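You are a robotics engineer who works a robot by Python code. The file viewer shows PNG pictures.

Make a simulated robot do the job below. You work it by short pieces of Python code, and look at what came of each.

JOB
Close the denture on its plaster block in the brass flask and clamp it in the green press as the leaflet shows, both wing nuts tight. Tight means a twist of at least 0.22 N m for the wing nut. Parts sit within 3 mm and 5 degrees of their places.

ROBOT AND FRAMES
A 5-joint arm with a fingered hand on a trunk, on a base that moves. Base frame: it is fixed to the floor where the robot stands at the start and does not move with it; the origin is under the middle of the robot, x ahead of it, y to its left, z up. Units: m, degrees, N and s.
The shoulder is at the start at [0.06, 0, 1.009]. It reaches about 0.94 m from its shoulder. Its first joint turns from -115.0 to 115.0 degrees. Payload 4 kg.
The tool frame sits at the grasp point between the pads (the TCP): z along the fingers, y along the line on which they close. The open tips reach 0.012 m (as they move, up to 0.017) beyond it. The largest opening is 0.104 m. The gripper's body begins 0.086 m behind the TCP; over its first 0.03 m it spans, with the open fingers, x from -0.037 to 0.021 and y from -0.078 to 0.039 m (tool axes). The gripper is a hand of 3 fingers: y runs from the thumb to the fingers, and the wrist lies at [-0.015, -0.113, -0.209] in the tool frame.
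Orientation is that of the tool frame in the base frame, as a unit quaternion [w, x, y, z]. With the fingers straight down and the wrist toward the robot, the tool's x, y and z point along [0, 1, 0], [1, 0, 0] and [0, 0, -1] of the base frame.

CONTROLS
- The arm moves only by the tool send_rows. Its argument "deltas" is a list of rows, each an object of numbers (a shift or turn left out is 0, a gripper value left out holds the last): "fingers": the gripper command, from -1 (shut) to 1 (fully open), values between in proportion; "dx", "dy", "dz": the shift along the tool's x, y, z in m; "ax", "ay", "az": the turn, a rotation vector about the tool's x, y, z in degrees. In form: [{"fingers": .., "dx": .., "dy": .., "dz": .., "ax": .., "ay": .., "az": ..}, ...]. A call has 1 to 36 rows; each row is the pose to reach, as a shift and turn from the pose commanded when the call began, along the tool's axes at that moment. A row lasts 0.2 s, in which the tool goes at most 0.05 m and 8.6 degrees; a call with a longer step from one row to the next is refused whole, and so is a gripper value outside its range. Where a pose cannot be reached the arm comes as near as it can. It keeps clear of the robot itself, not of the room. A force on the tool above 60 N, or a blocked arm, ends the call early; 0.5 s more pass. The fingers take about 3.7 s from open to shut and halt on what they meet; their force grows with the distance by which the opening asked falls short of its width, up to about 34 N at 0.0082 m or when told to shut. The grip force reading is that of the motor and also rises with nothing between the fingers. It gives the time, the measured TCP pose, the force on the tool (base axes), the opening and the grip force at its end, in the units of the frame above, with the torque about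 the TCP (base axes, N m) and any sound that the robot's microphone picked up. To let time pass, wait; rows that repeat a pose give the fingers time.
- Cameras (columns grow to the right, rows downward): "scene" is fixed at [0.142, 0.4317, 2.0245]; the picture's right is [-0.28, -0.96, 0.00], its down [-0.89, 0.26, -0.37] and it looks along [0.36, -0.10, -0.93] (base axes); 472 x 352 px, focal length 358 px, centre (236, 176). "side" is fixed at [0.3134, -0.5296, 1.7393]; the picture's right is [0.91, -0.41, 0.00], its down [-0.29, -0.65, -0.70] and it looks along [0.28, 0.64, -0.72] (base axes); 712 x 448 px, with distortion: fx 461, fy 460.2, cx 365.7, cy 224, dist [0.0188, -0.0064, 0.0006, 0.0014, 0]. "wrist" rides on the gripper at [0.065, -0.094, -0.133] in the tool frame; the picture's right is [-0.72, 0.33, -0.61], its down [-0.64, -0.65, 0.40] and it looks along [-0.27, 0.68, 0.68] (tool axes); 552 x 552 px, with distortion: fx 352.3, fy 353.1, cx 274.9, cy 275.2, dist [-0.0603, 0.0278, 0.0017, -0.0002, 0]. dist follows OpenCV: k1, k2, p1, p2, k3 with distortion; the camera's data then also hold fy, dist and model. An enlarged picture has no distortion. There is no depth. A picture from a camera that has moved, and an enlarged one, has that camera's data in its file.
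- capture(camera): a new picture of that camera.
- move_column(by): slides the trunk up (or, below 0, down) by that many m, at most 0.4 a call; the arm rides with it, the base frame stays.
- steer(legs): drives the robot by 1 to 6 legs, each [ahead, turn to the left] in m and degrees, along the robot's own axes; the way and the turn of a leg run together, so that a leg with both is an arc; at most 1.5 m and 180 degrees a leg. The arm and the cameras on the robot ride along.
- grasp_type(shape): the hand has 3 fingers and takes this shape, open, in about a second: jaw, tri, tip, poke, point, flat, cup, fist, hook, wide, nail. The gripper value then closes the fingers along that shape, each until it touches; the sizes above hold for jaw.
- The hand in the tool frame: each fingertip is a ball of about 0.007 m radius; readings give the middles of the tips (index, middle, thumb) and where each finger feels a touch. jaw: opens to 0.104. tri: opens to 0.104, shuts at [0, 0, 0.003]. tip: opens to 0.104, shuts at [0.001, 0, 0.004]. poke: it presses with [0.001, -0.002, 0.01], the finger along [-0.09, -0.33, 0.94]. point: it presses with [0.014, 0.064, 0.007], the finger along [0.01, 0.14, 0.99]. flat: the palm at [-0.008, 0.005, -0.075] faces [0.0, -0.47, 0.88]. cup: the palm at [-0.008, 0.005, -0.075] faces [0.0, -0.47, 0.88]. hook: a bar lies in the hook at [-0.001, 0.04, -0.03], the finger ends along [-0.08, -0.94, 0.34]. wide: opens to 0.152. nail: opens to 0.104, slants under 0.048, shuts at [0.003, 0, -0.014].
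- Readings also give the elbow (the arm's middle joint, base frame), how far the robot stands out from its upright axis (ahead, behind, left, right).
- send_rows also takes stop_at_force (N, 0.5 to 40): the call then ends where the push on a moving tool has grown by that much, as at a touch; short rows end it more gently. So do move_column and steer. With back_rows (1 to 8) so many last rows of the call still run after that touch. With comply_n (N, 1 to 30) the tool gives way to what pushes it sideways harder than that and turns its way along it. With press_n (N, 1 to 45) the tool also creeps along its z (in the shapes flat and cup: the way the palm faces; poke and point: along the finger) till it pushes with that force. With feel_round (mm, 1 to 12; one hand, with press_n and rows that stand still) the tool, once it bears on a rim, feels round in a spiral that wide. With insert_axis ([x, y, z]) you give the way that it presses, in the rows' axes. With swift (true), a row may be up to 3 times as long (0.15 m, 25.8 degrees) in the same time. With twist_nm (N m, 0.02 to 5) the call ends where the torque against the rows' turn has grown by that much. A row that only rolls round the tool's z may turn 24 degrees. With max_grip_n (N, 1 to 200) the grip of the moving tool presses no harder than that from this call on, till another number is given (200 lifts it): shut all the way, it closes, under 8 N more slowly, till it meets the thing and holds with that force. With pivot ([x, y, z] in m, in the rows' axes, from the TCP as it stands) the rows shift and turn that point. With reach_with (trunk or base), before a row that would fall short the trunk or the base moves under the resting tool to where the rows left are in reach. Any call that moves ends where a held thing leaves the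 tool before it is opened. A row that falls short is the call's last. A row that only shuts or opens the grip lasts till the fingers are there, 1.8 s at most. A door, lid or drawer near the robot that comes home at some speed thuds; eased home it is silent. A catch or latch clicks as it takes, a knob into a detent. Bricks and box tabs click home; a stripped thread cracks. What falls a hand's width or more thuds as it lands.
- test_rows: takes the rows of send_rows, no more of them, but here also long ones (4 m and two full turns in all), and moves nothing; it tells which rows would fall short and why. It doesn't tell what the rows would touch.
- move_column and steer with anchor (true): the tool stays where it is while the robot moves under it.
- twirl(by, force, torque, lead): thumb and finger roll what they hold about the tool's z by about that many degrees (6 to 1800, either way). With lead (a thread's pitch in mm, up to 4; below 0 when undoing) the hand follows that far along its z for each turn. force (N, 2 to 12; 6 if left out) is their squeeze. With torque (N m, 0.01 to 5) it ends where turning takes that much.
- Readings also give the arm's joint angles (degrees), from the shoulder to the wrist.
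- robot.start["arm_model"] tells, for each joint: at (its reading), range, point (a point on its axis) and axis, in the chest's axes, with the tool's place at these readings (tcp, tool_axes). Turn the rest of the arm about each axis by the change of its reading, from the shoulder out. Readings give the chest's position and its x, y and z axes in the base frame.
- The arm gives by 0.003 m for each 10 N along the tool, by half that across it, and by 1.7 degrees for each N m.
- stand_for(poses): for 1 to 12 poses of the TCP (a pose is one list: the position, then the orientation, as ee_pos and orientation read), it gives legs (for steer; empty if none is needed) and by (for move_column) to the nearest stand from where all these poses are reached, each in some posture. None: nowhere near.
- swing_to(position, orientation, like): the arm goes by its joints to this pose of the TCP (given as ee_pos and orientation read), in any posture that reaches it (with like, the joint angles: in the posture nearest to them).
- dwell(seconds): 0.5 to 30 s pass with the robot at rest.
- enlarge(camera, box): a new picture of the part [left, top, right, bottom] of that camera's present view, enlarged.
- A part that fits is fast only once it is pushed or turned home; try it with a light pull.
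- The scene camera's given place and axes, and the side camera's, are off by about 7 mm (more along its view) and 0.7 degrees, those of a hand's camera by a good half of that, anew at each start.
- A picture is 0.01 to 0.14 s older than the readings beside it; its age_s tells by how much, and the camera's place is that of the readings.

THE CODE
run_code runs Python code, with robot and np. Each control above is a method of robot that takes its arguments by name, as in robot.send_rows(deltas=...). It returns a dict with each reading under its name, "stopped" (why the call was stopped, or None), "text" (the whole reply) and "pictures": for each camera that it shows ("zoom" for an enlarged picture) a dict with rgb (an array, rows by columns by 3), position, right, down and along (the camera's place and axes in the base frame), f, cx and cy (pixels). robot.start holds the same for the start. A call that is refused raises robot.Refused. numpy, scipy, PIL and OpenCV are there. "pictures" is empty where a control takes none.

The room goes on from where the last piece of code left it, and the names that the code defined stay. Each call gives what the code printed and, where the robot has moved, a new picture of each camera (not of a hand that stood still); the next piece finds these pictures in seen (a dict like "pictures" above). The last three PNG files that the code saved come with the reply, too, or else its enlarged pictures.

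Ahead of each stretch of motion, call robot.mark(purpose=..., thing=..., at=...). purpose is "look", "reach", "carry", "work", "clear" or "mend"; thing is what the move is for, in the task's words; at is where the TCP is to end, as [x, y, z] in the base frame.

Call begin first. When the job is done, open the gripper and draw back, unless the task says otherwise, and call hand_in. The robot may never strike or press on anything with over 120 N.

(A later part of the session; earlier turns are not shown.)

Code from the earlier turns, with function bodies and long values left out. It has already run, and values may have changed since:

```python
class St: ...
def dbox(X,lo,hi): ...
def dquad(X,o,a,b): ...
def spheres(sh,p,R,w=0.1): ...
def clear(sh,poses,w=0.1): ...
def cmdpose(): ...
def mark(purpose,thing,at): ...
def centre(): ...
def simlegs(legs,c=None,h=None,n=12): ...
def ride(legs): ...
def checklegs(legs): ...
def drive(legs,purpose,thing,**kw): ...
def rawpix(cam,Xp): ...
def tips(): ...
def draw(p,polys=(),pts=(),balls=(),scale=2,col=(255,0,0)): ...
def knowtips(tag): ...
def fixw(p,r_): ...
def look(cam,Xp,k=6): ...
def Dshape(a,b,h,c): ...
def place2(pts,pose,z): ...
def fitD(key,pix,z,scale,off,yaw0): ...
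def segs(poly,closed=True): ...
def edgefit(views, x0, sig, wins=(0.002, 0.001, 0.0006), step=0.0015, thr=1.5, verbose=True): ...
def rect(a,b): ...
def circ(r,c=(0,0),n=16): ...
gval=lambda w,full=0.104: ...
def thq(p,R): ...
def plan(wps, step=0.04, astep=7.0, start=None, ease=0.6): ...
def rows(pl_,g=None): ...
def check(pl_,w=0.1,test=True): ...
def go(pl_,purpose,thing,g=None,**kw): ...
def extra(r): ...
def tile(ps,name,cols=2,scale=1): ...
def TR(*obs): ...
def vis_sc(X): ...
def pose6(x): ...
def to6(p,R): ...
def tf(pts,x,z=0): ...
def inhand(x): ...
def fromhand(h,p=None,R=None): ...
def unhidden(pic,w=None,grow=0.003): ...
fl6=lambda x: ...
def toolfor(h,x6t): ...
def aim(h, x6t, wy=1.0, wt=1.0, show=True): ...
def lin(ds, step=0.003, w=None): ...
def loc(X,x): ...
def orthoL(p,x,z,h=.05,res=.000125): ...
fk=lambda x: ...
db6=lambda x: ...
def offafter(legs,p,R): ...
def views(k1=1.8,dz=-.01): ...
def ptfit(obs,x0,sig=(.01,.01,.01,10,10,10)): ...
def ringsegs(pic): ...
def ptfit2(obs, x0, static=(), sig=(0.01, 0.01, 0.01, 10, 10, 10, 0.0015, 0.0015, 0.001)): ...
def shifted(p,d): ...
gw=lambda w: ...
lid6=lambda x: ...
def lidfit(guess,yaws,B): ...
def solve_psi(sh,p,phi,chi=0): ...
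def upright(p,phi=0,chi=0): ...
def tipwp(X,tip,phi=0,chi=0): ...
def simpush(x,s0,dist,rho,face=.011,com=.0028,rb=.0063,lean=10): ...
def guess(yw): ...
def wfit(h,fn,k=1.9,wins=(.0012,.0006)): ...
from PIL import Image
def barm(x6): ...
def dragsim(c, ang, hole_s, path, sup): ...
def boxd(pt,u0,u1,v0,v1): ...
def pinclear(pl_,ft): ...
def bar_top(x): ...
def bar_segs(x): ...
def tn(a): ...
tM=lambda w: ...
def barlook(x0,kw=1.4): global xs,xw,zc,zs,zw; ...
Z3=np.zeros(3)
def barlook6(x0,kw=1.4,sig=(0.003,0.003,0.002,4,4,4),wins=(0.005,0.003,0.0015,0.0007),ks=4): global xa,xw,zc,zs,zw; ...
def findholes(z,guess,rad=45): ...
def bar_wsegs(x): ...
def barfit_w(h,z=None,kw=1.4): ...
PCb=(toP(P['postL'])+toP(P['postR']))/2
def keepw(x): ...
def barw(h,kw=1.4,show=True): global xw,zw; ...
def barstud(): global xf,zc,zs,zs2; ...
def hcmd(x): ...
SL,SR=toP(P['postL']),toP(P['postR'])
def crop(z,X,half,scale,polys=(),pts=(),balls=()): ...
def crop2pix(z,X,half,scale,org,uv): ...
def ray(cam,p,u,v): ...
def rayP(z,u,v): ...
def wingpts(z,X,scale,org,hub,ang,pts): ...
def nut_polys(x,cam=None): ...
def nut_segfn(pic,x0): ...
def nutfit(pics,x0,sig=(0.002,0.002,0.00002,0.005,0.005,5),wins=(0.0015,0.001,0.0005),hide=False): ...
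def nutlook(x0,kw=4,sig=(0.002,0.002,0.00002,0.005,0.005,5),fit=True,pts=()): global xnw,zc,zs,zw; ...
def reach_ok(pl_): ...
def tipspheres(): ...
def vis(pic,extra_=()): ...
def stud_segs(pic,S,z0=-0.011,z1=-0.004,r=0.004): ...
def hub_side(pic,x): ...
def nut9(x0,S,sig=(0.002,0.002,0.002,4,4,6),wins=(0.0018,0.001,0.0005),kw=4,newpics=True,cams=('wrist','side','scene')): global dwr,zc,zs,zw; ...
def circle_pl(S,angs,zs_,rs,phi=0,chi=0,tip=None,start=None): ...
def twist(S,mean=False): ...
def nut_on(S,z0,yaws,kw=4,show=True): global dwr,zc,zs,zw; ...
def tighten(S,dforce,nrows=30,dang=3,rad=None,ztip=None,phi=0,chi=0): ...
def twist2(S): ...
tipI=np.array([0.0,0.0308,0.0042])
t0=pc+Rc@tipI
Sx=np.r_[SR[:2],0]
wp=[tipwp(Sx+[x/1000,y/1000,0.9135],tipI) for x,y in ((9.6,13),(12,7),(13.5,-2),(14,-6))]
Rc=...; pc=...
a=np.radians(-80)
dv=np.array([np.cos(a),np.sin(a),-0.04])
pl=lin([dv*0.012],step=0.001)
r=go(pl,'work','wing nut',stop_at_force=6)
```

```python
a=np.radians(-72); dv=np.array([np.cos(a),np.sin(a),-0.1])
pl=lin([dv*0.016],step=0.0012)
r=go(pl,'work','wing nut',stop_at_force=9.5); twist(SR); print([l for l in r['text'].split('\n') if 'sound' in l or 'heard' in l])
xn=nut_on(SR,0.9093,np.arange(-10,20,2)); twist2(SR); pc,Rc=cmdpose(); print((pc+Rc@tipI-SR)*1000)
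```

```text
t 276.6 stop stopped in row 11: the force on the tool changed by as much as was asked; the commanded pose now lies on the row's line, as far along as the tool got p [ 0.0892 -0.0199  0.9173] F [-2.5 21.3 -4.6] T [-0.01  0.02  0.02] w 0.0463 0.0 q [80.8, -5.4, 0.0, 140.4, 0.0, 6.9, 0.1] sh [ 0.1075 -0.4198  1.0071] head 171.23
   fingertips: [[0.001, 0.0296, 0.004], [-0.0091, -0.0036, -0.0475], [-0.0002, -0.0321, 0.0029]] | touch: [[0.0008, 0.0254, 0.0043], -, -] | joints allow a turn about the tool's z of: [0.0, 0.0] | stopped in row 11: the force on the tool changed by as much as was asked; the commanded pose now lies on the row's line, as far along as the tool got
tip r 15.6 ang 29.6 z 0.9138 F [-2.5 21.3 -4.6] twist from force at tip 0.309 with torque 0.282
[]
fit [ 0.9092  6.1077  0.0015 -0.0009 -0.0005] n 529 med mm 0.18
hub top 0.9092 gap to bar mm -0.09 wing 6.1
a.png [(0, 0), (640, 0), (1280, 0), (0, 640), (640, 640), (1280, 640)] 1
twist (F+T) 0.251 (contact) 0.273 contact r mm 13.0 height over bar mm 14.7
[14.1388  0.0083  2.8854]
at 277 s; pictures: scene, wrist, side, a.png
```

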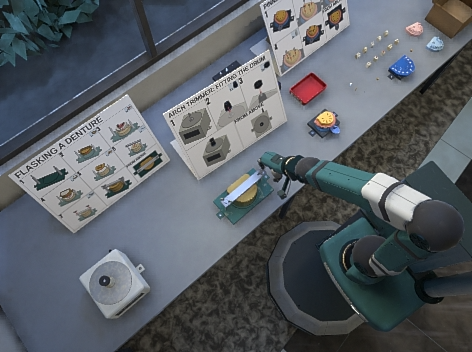

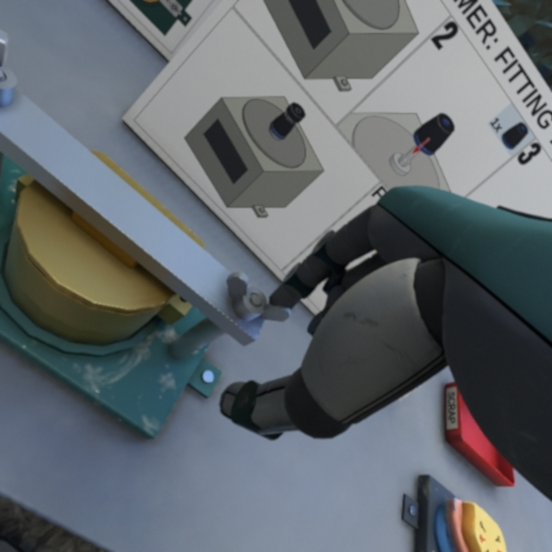

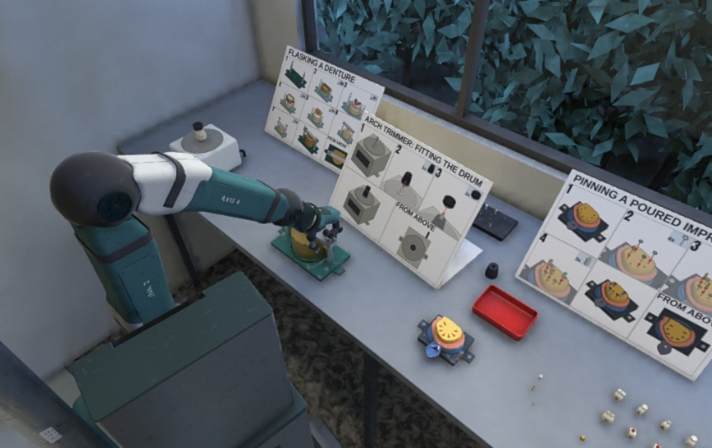

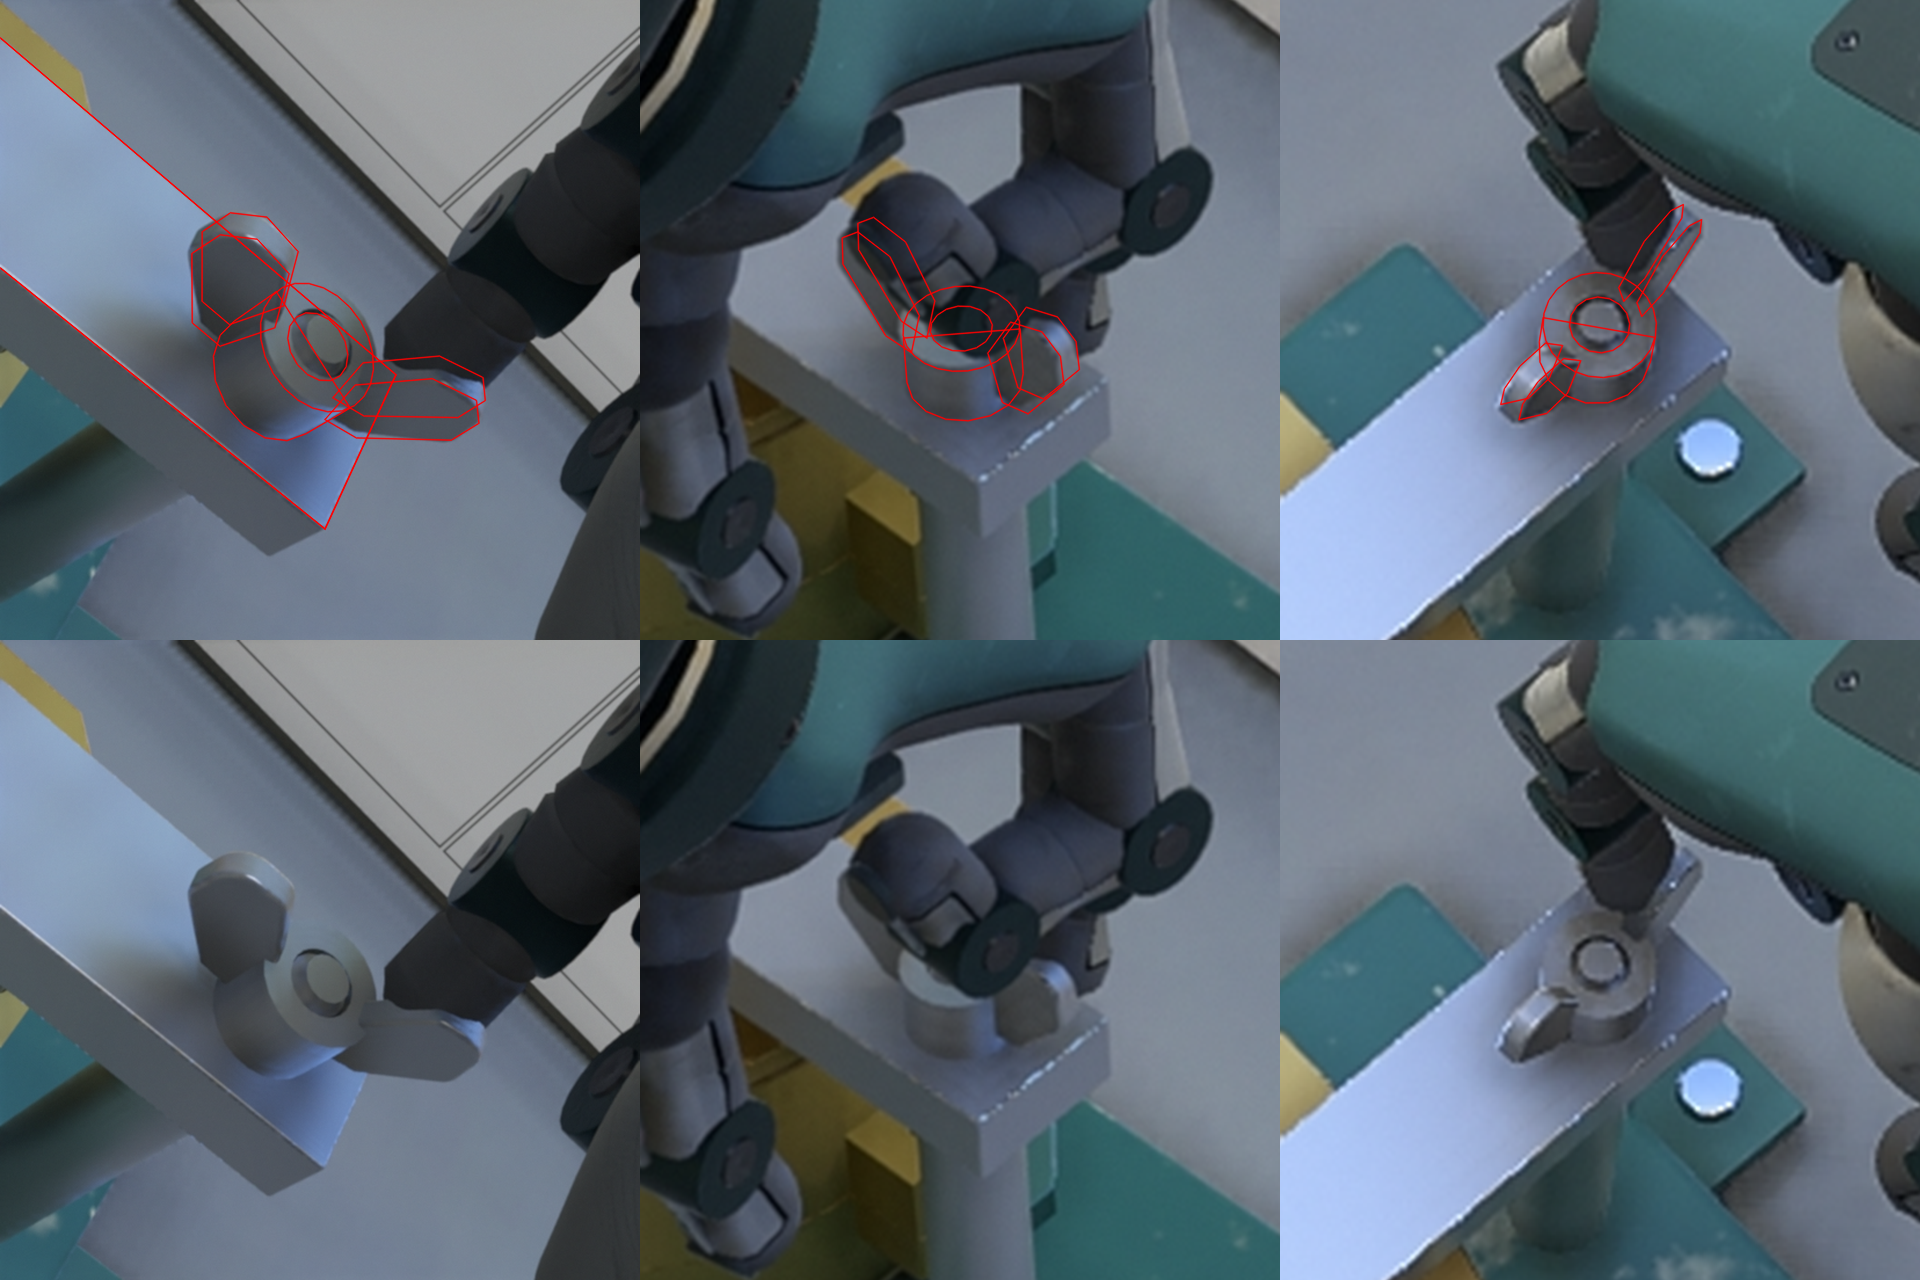

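```python
pc,Rc=cmdpose()
p1=plan([tipwp(pc+[-0.001,0.02,0],Z3)],step=0.008)
p2=plan([tipwp(pc+[0,0.026,0.04],Z3),tipwp(np.array([0.14,-0.01,1.02]),Z3),tipwp(np.array([0.23,-0.035,1.05]),Z3)],step=0.03,start=p1[1][-1])
pl=(p1[0],p1[1]+p2[1])
if check(pl,0.1):
    r=go(pl,'clear','wing nut',g=1.0)
    xr=nut_on(SR,0.9093,np.arange(-4,18,2),show=False); xl=nut_on(SL,0.9093,np.arange(-66,-44,2),show=False)
    zs=look('side',PCb-[0,0,0.04],6); zc=look('scene',PCb-[0,0,0.03],6); zw=look('wrist',PCb-[0,0,0.04],2.2)
    tile([draw(zs,scale=1.4),draw(zc,scale=1.9),draw(zw,scale=1.6)],'a.png',2)
    pics2={c:robot.capture(camera=c)['pictures'][c] for c in ['scene','side']}
    tile([np.array(Image.fromarray(p['rgb']).resize((996,627),Image.LANCZOS)) for p in (robot.start['pictures']['side'],pics2['side'])]+[np.array(Image.fromarray(p['rgb']).resize((996,743),Image.LANCZOS)) for p in (robot.start['pictures']['scene'],pics2['scene'])],'b.png',2)
```

```text
13 rows ok True qmin [ 81. -16. 126.   9.  -0.] qmax [101.  -3. 140.  33.   1.] {'postR': (0.015, 'fing')}
every row is in reach
t 279.7 stop None p [ 0.229  -0.0345  1.0506] F [ 1.3 -0.1  0.3] T [ 0.   -0.01  0.02] w 0.0958 0.1 q [100.8, -15.3, 0.0, 125.3, 0.0, 33.1, -0.1] sh [ 0.1075 -0.4219  1.0089] head 171.25
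   fingertips: [[-0.0001, 0.0558, 0.0029], [-0.0091, -0.0036, -0.0475], [-0.0008, -0.0584, 0.0019]] | joints allow a turn about the tool's z of: [0.0, 0.0]
fit [0.9091 6.73   0.     0.     0.    ] n 317 med mm 0.24
hub top 0.9091 gap to bar mm -0.17 wing 6.7
fit [  0.9093 -55.0485   0.       0.       0.    ] n 325 med mm 0.22
hub top 0.9093 gap to bar mm 0.01 wing 305.0
a.png [(0, 0), (996, 0), (0, 668)] 1
b.png [(0, 0), (996, 0), (0, 627), (996, 627)] 1
at 283 s; pictures: scene, wrist, side, a.png, b.png
```

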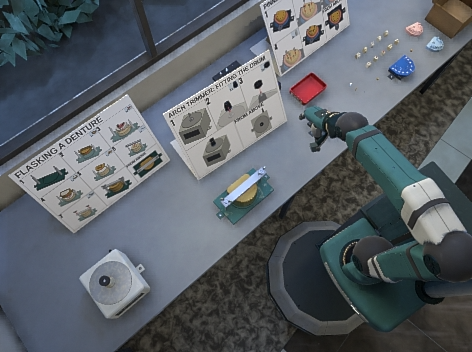

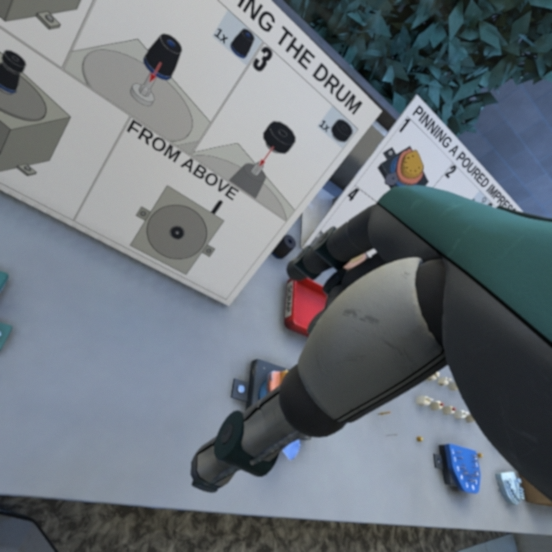

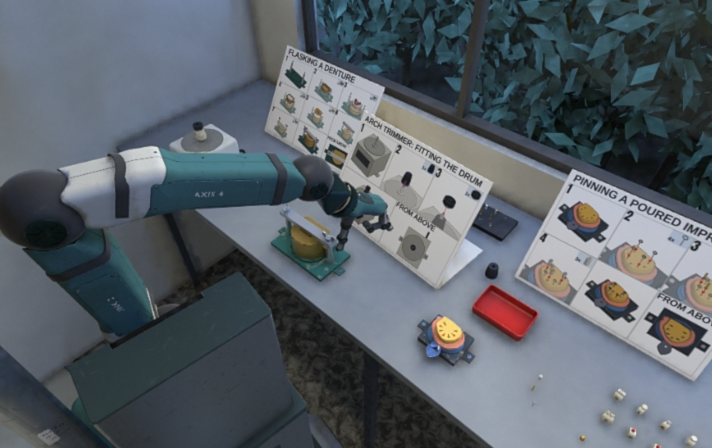

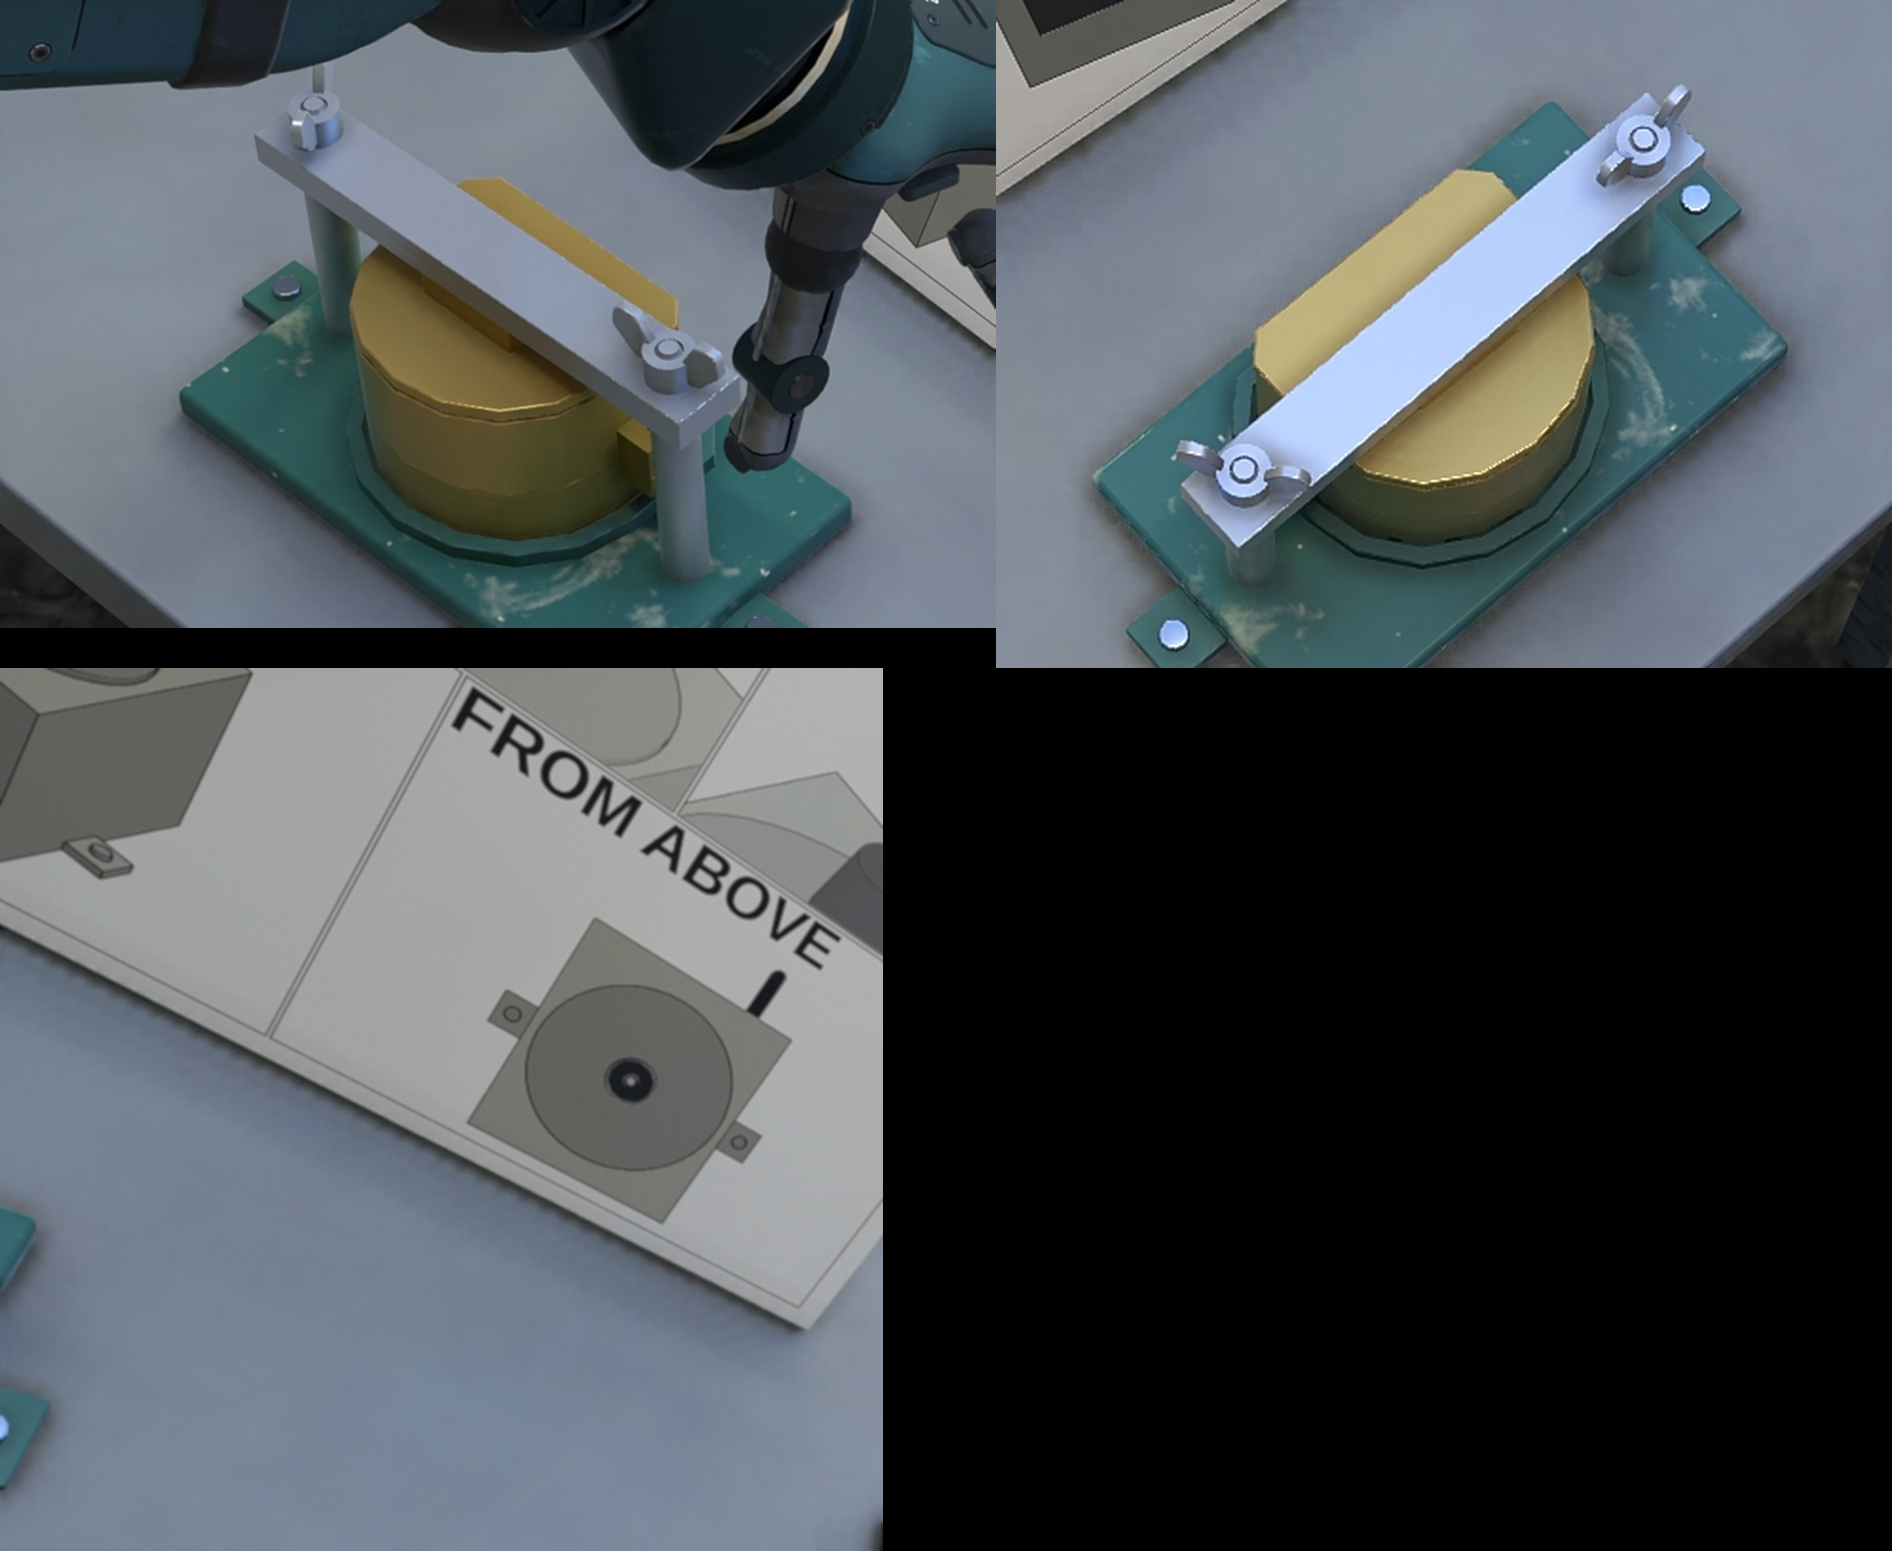

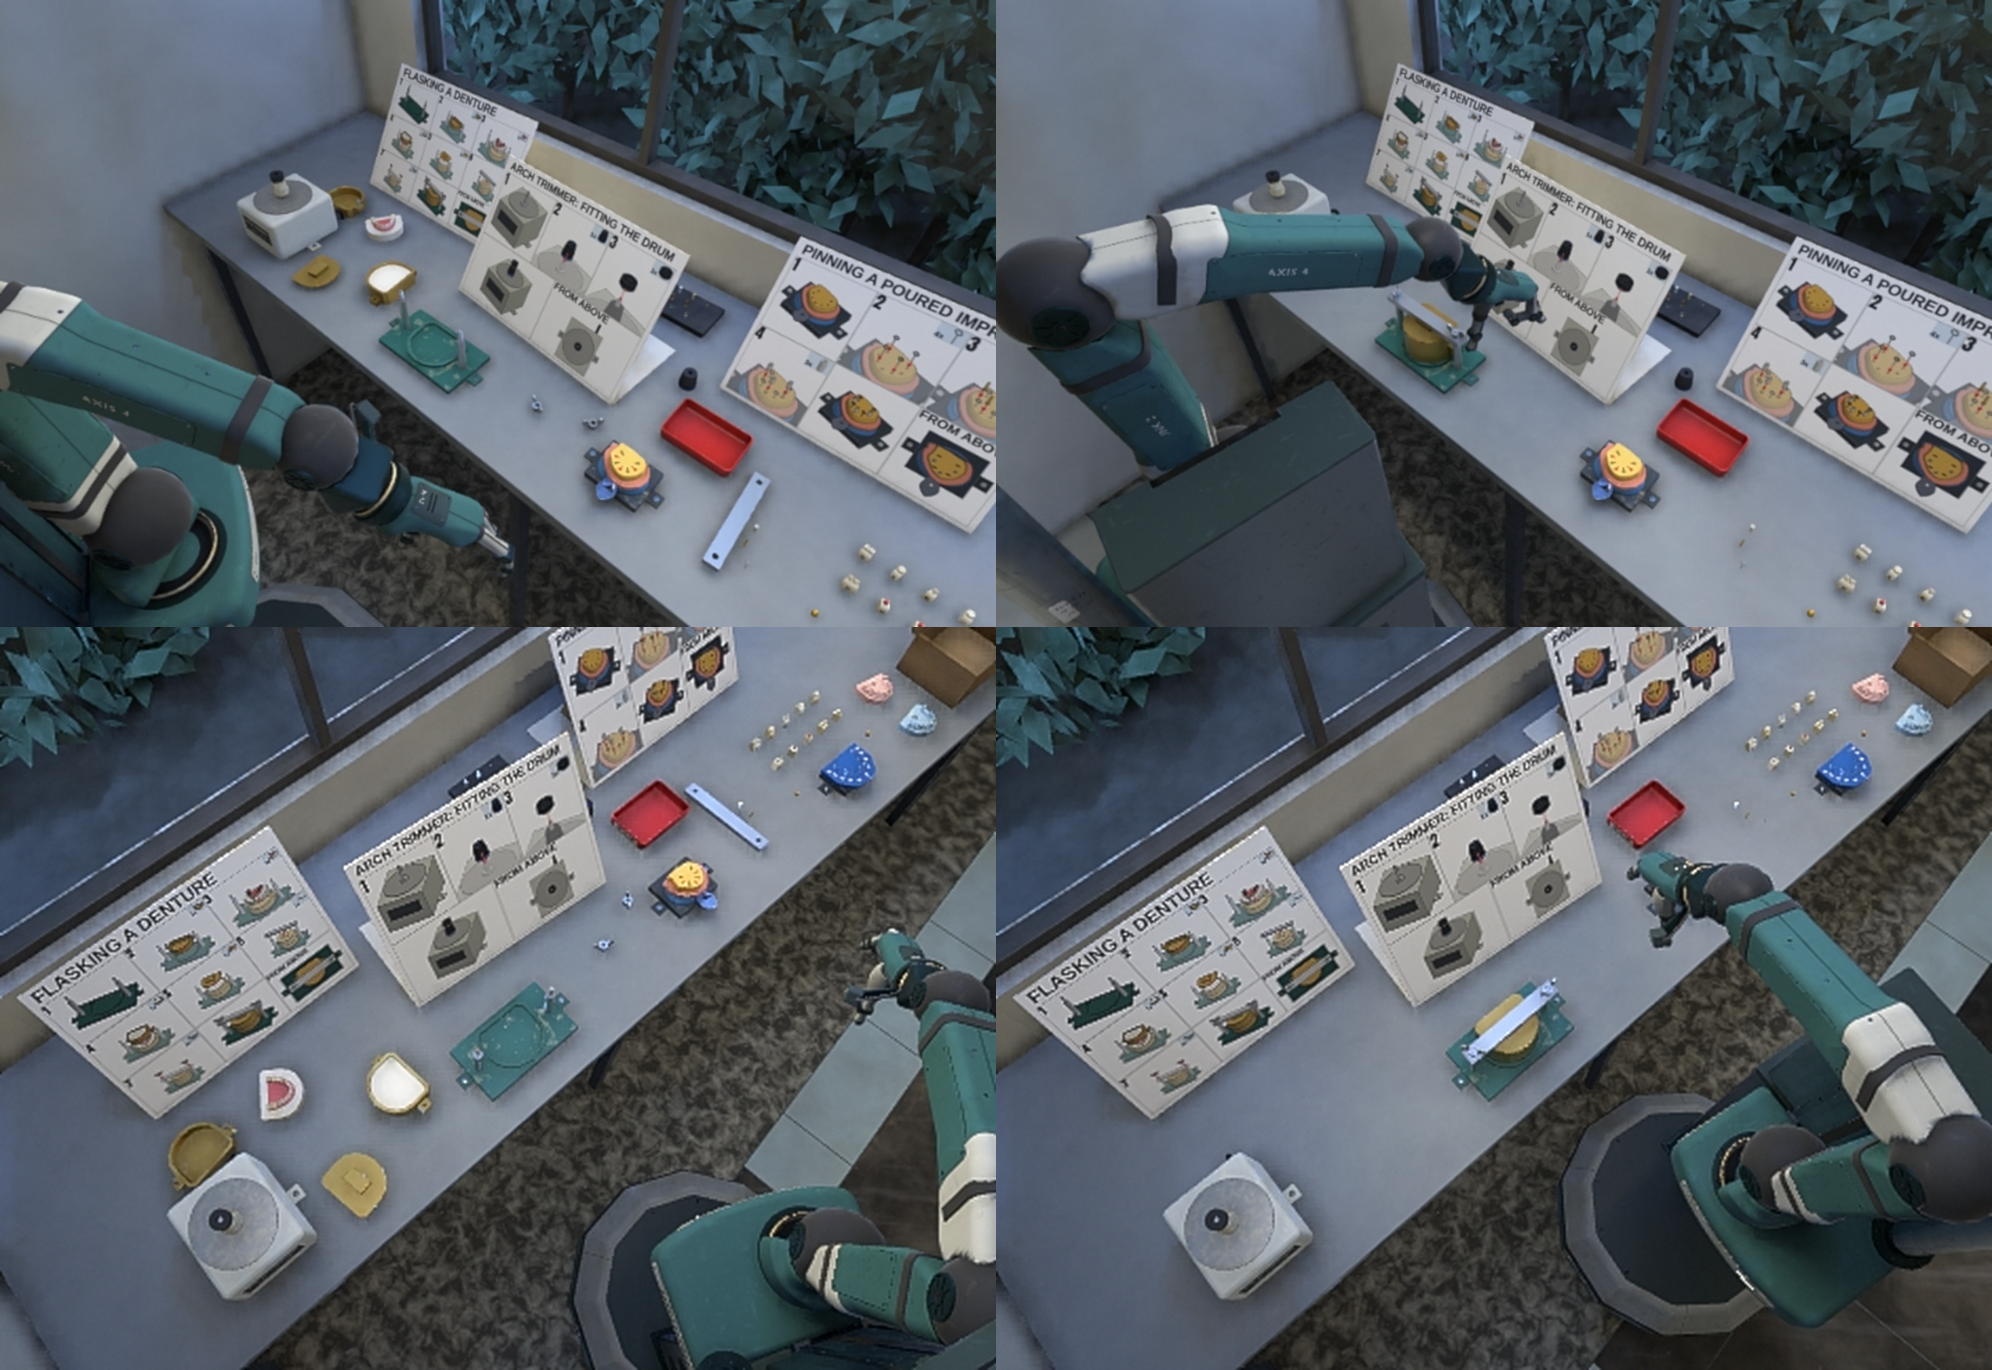

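Request:
hand_in()

```text
Handed in.
```

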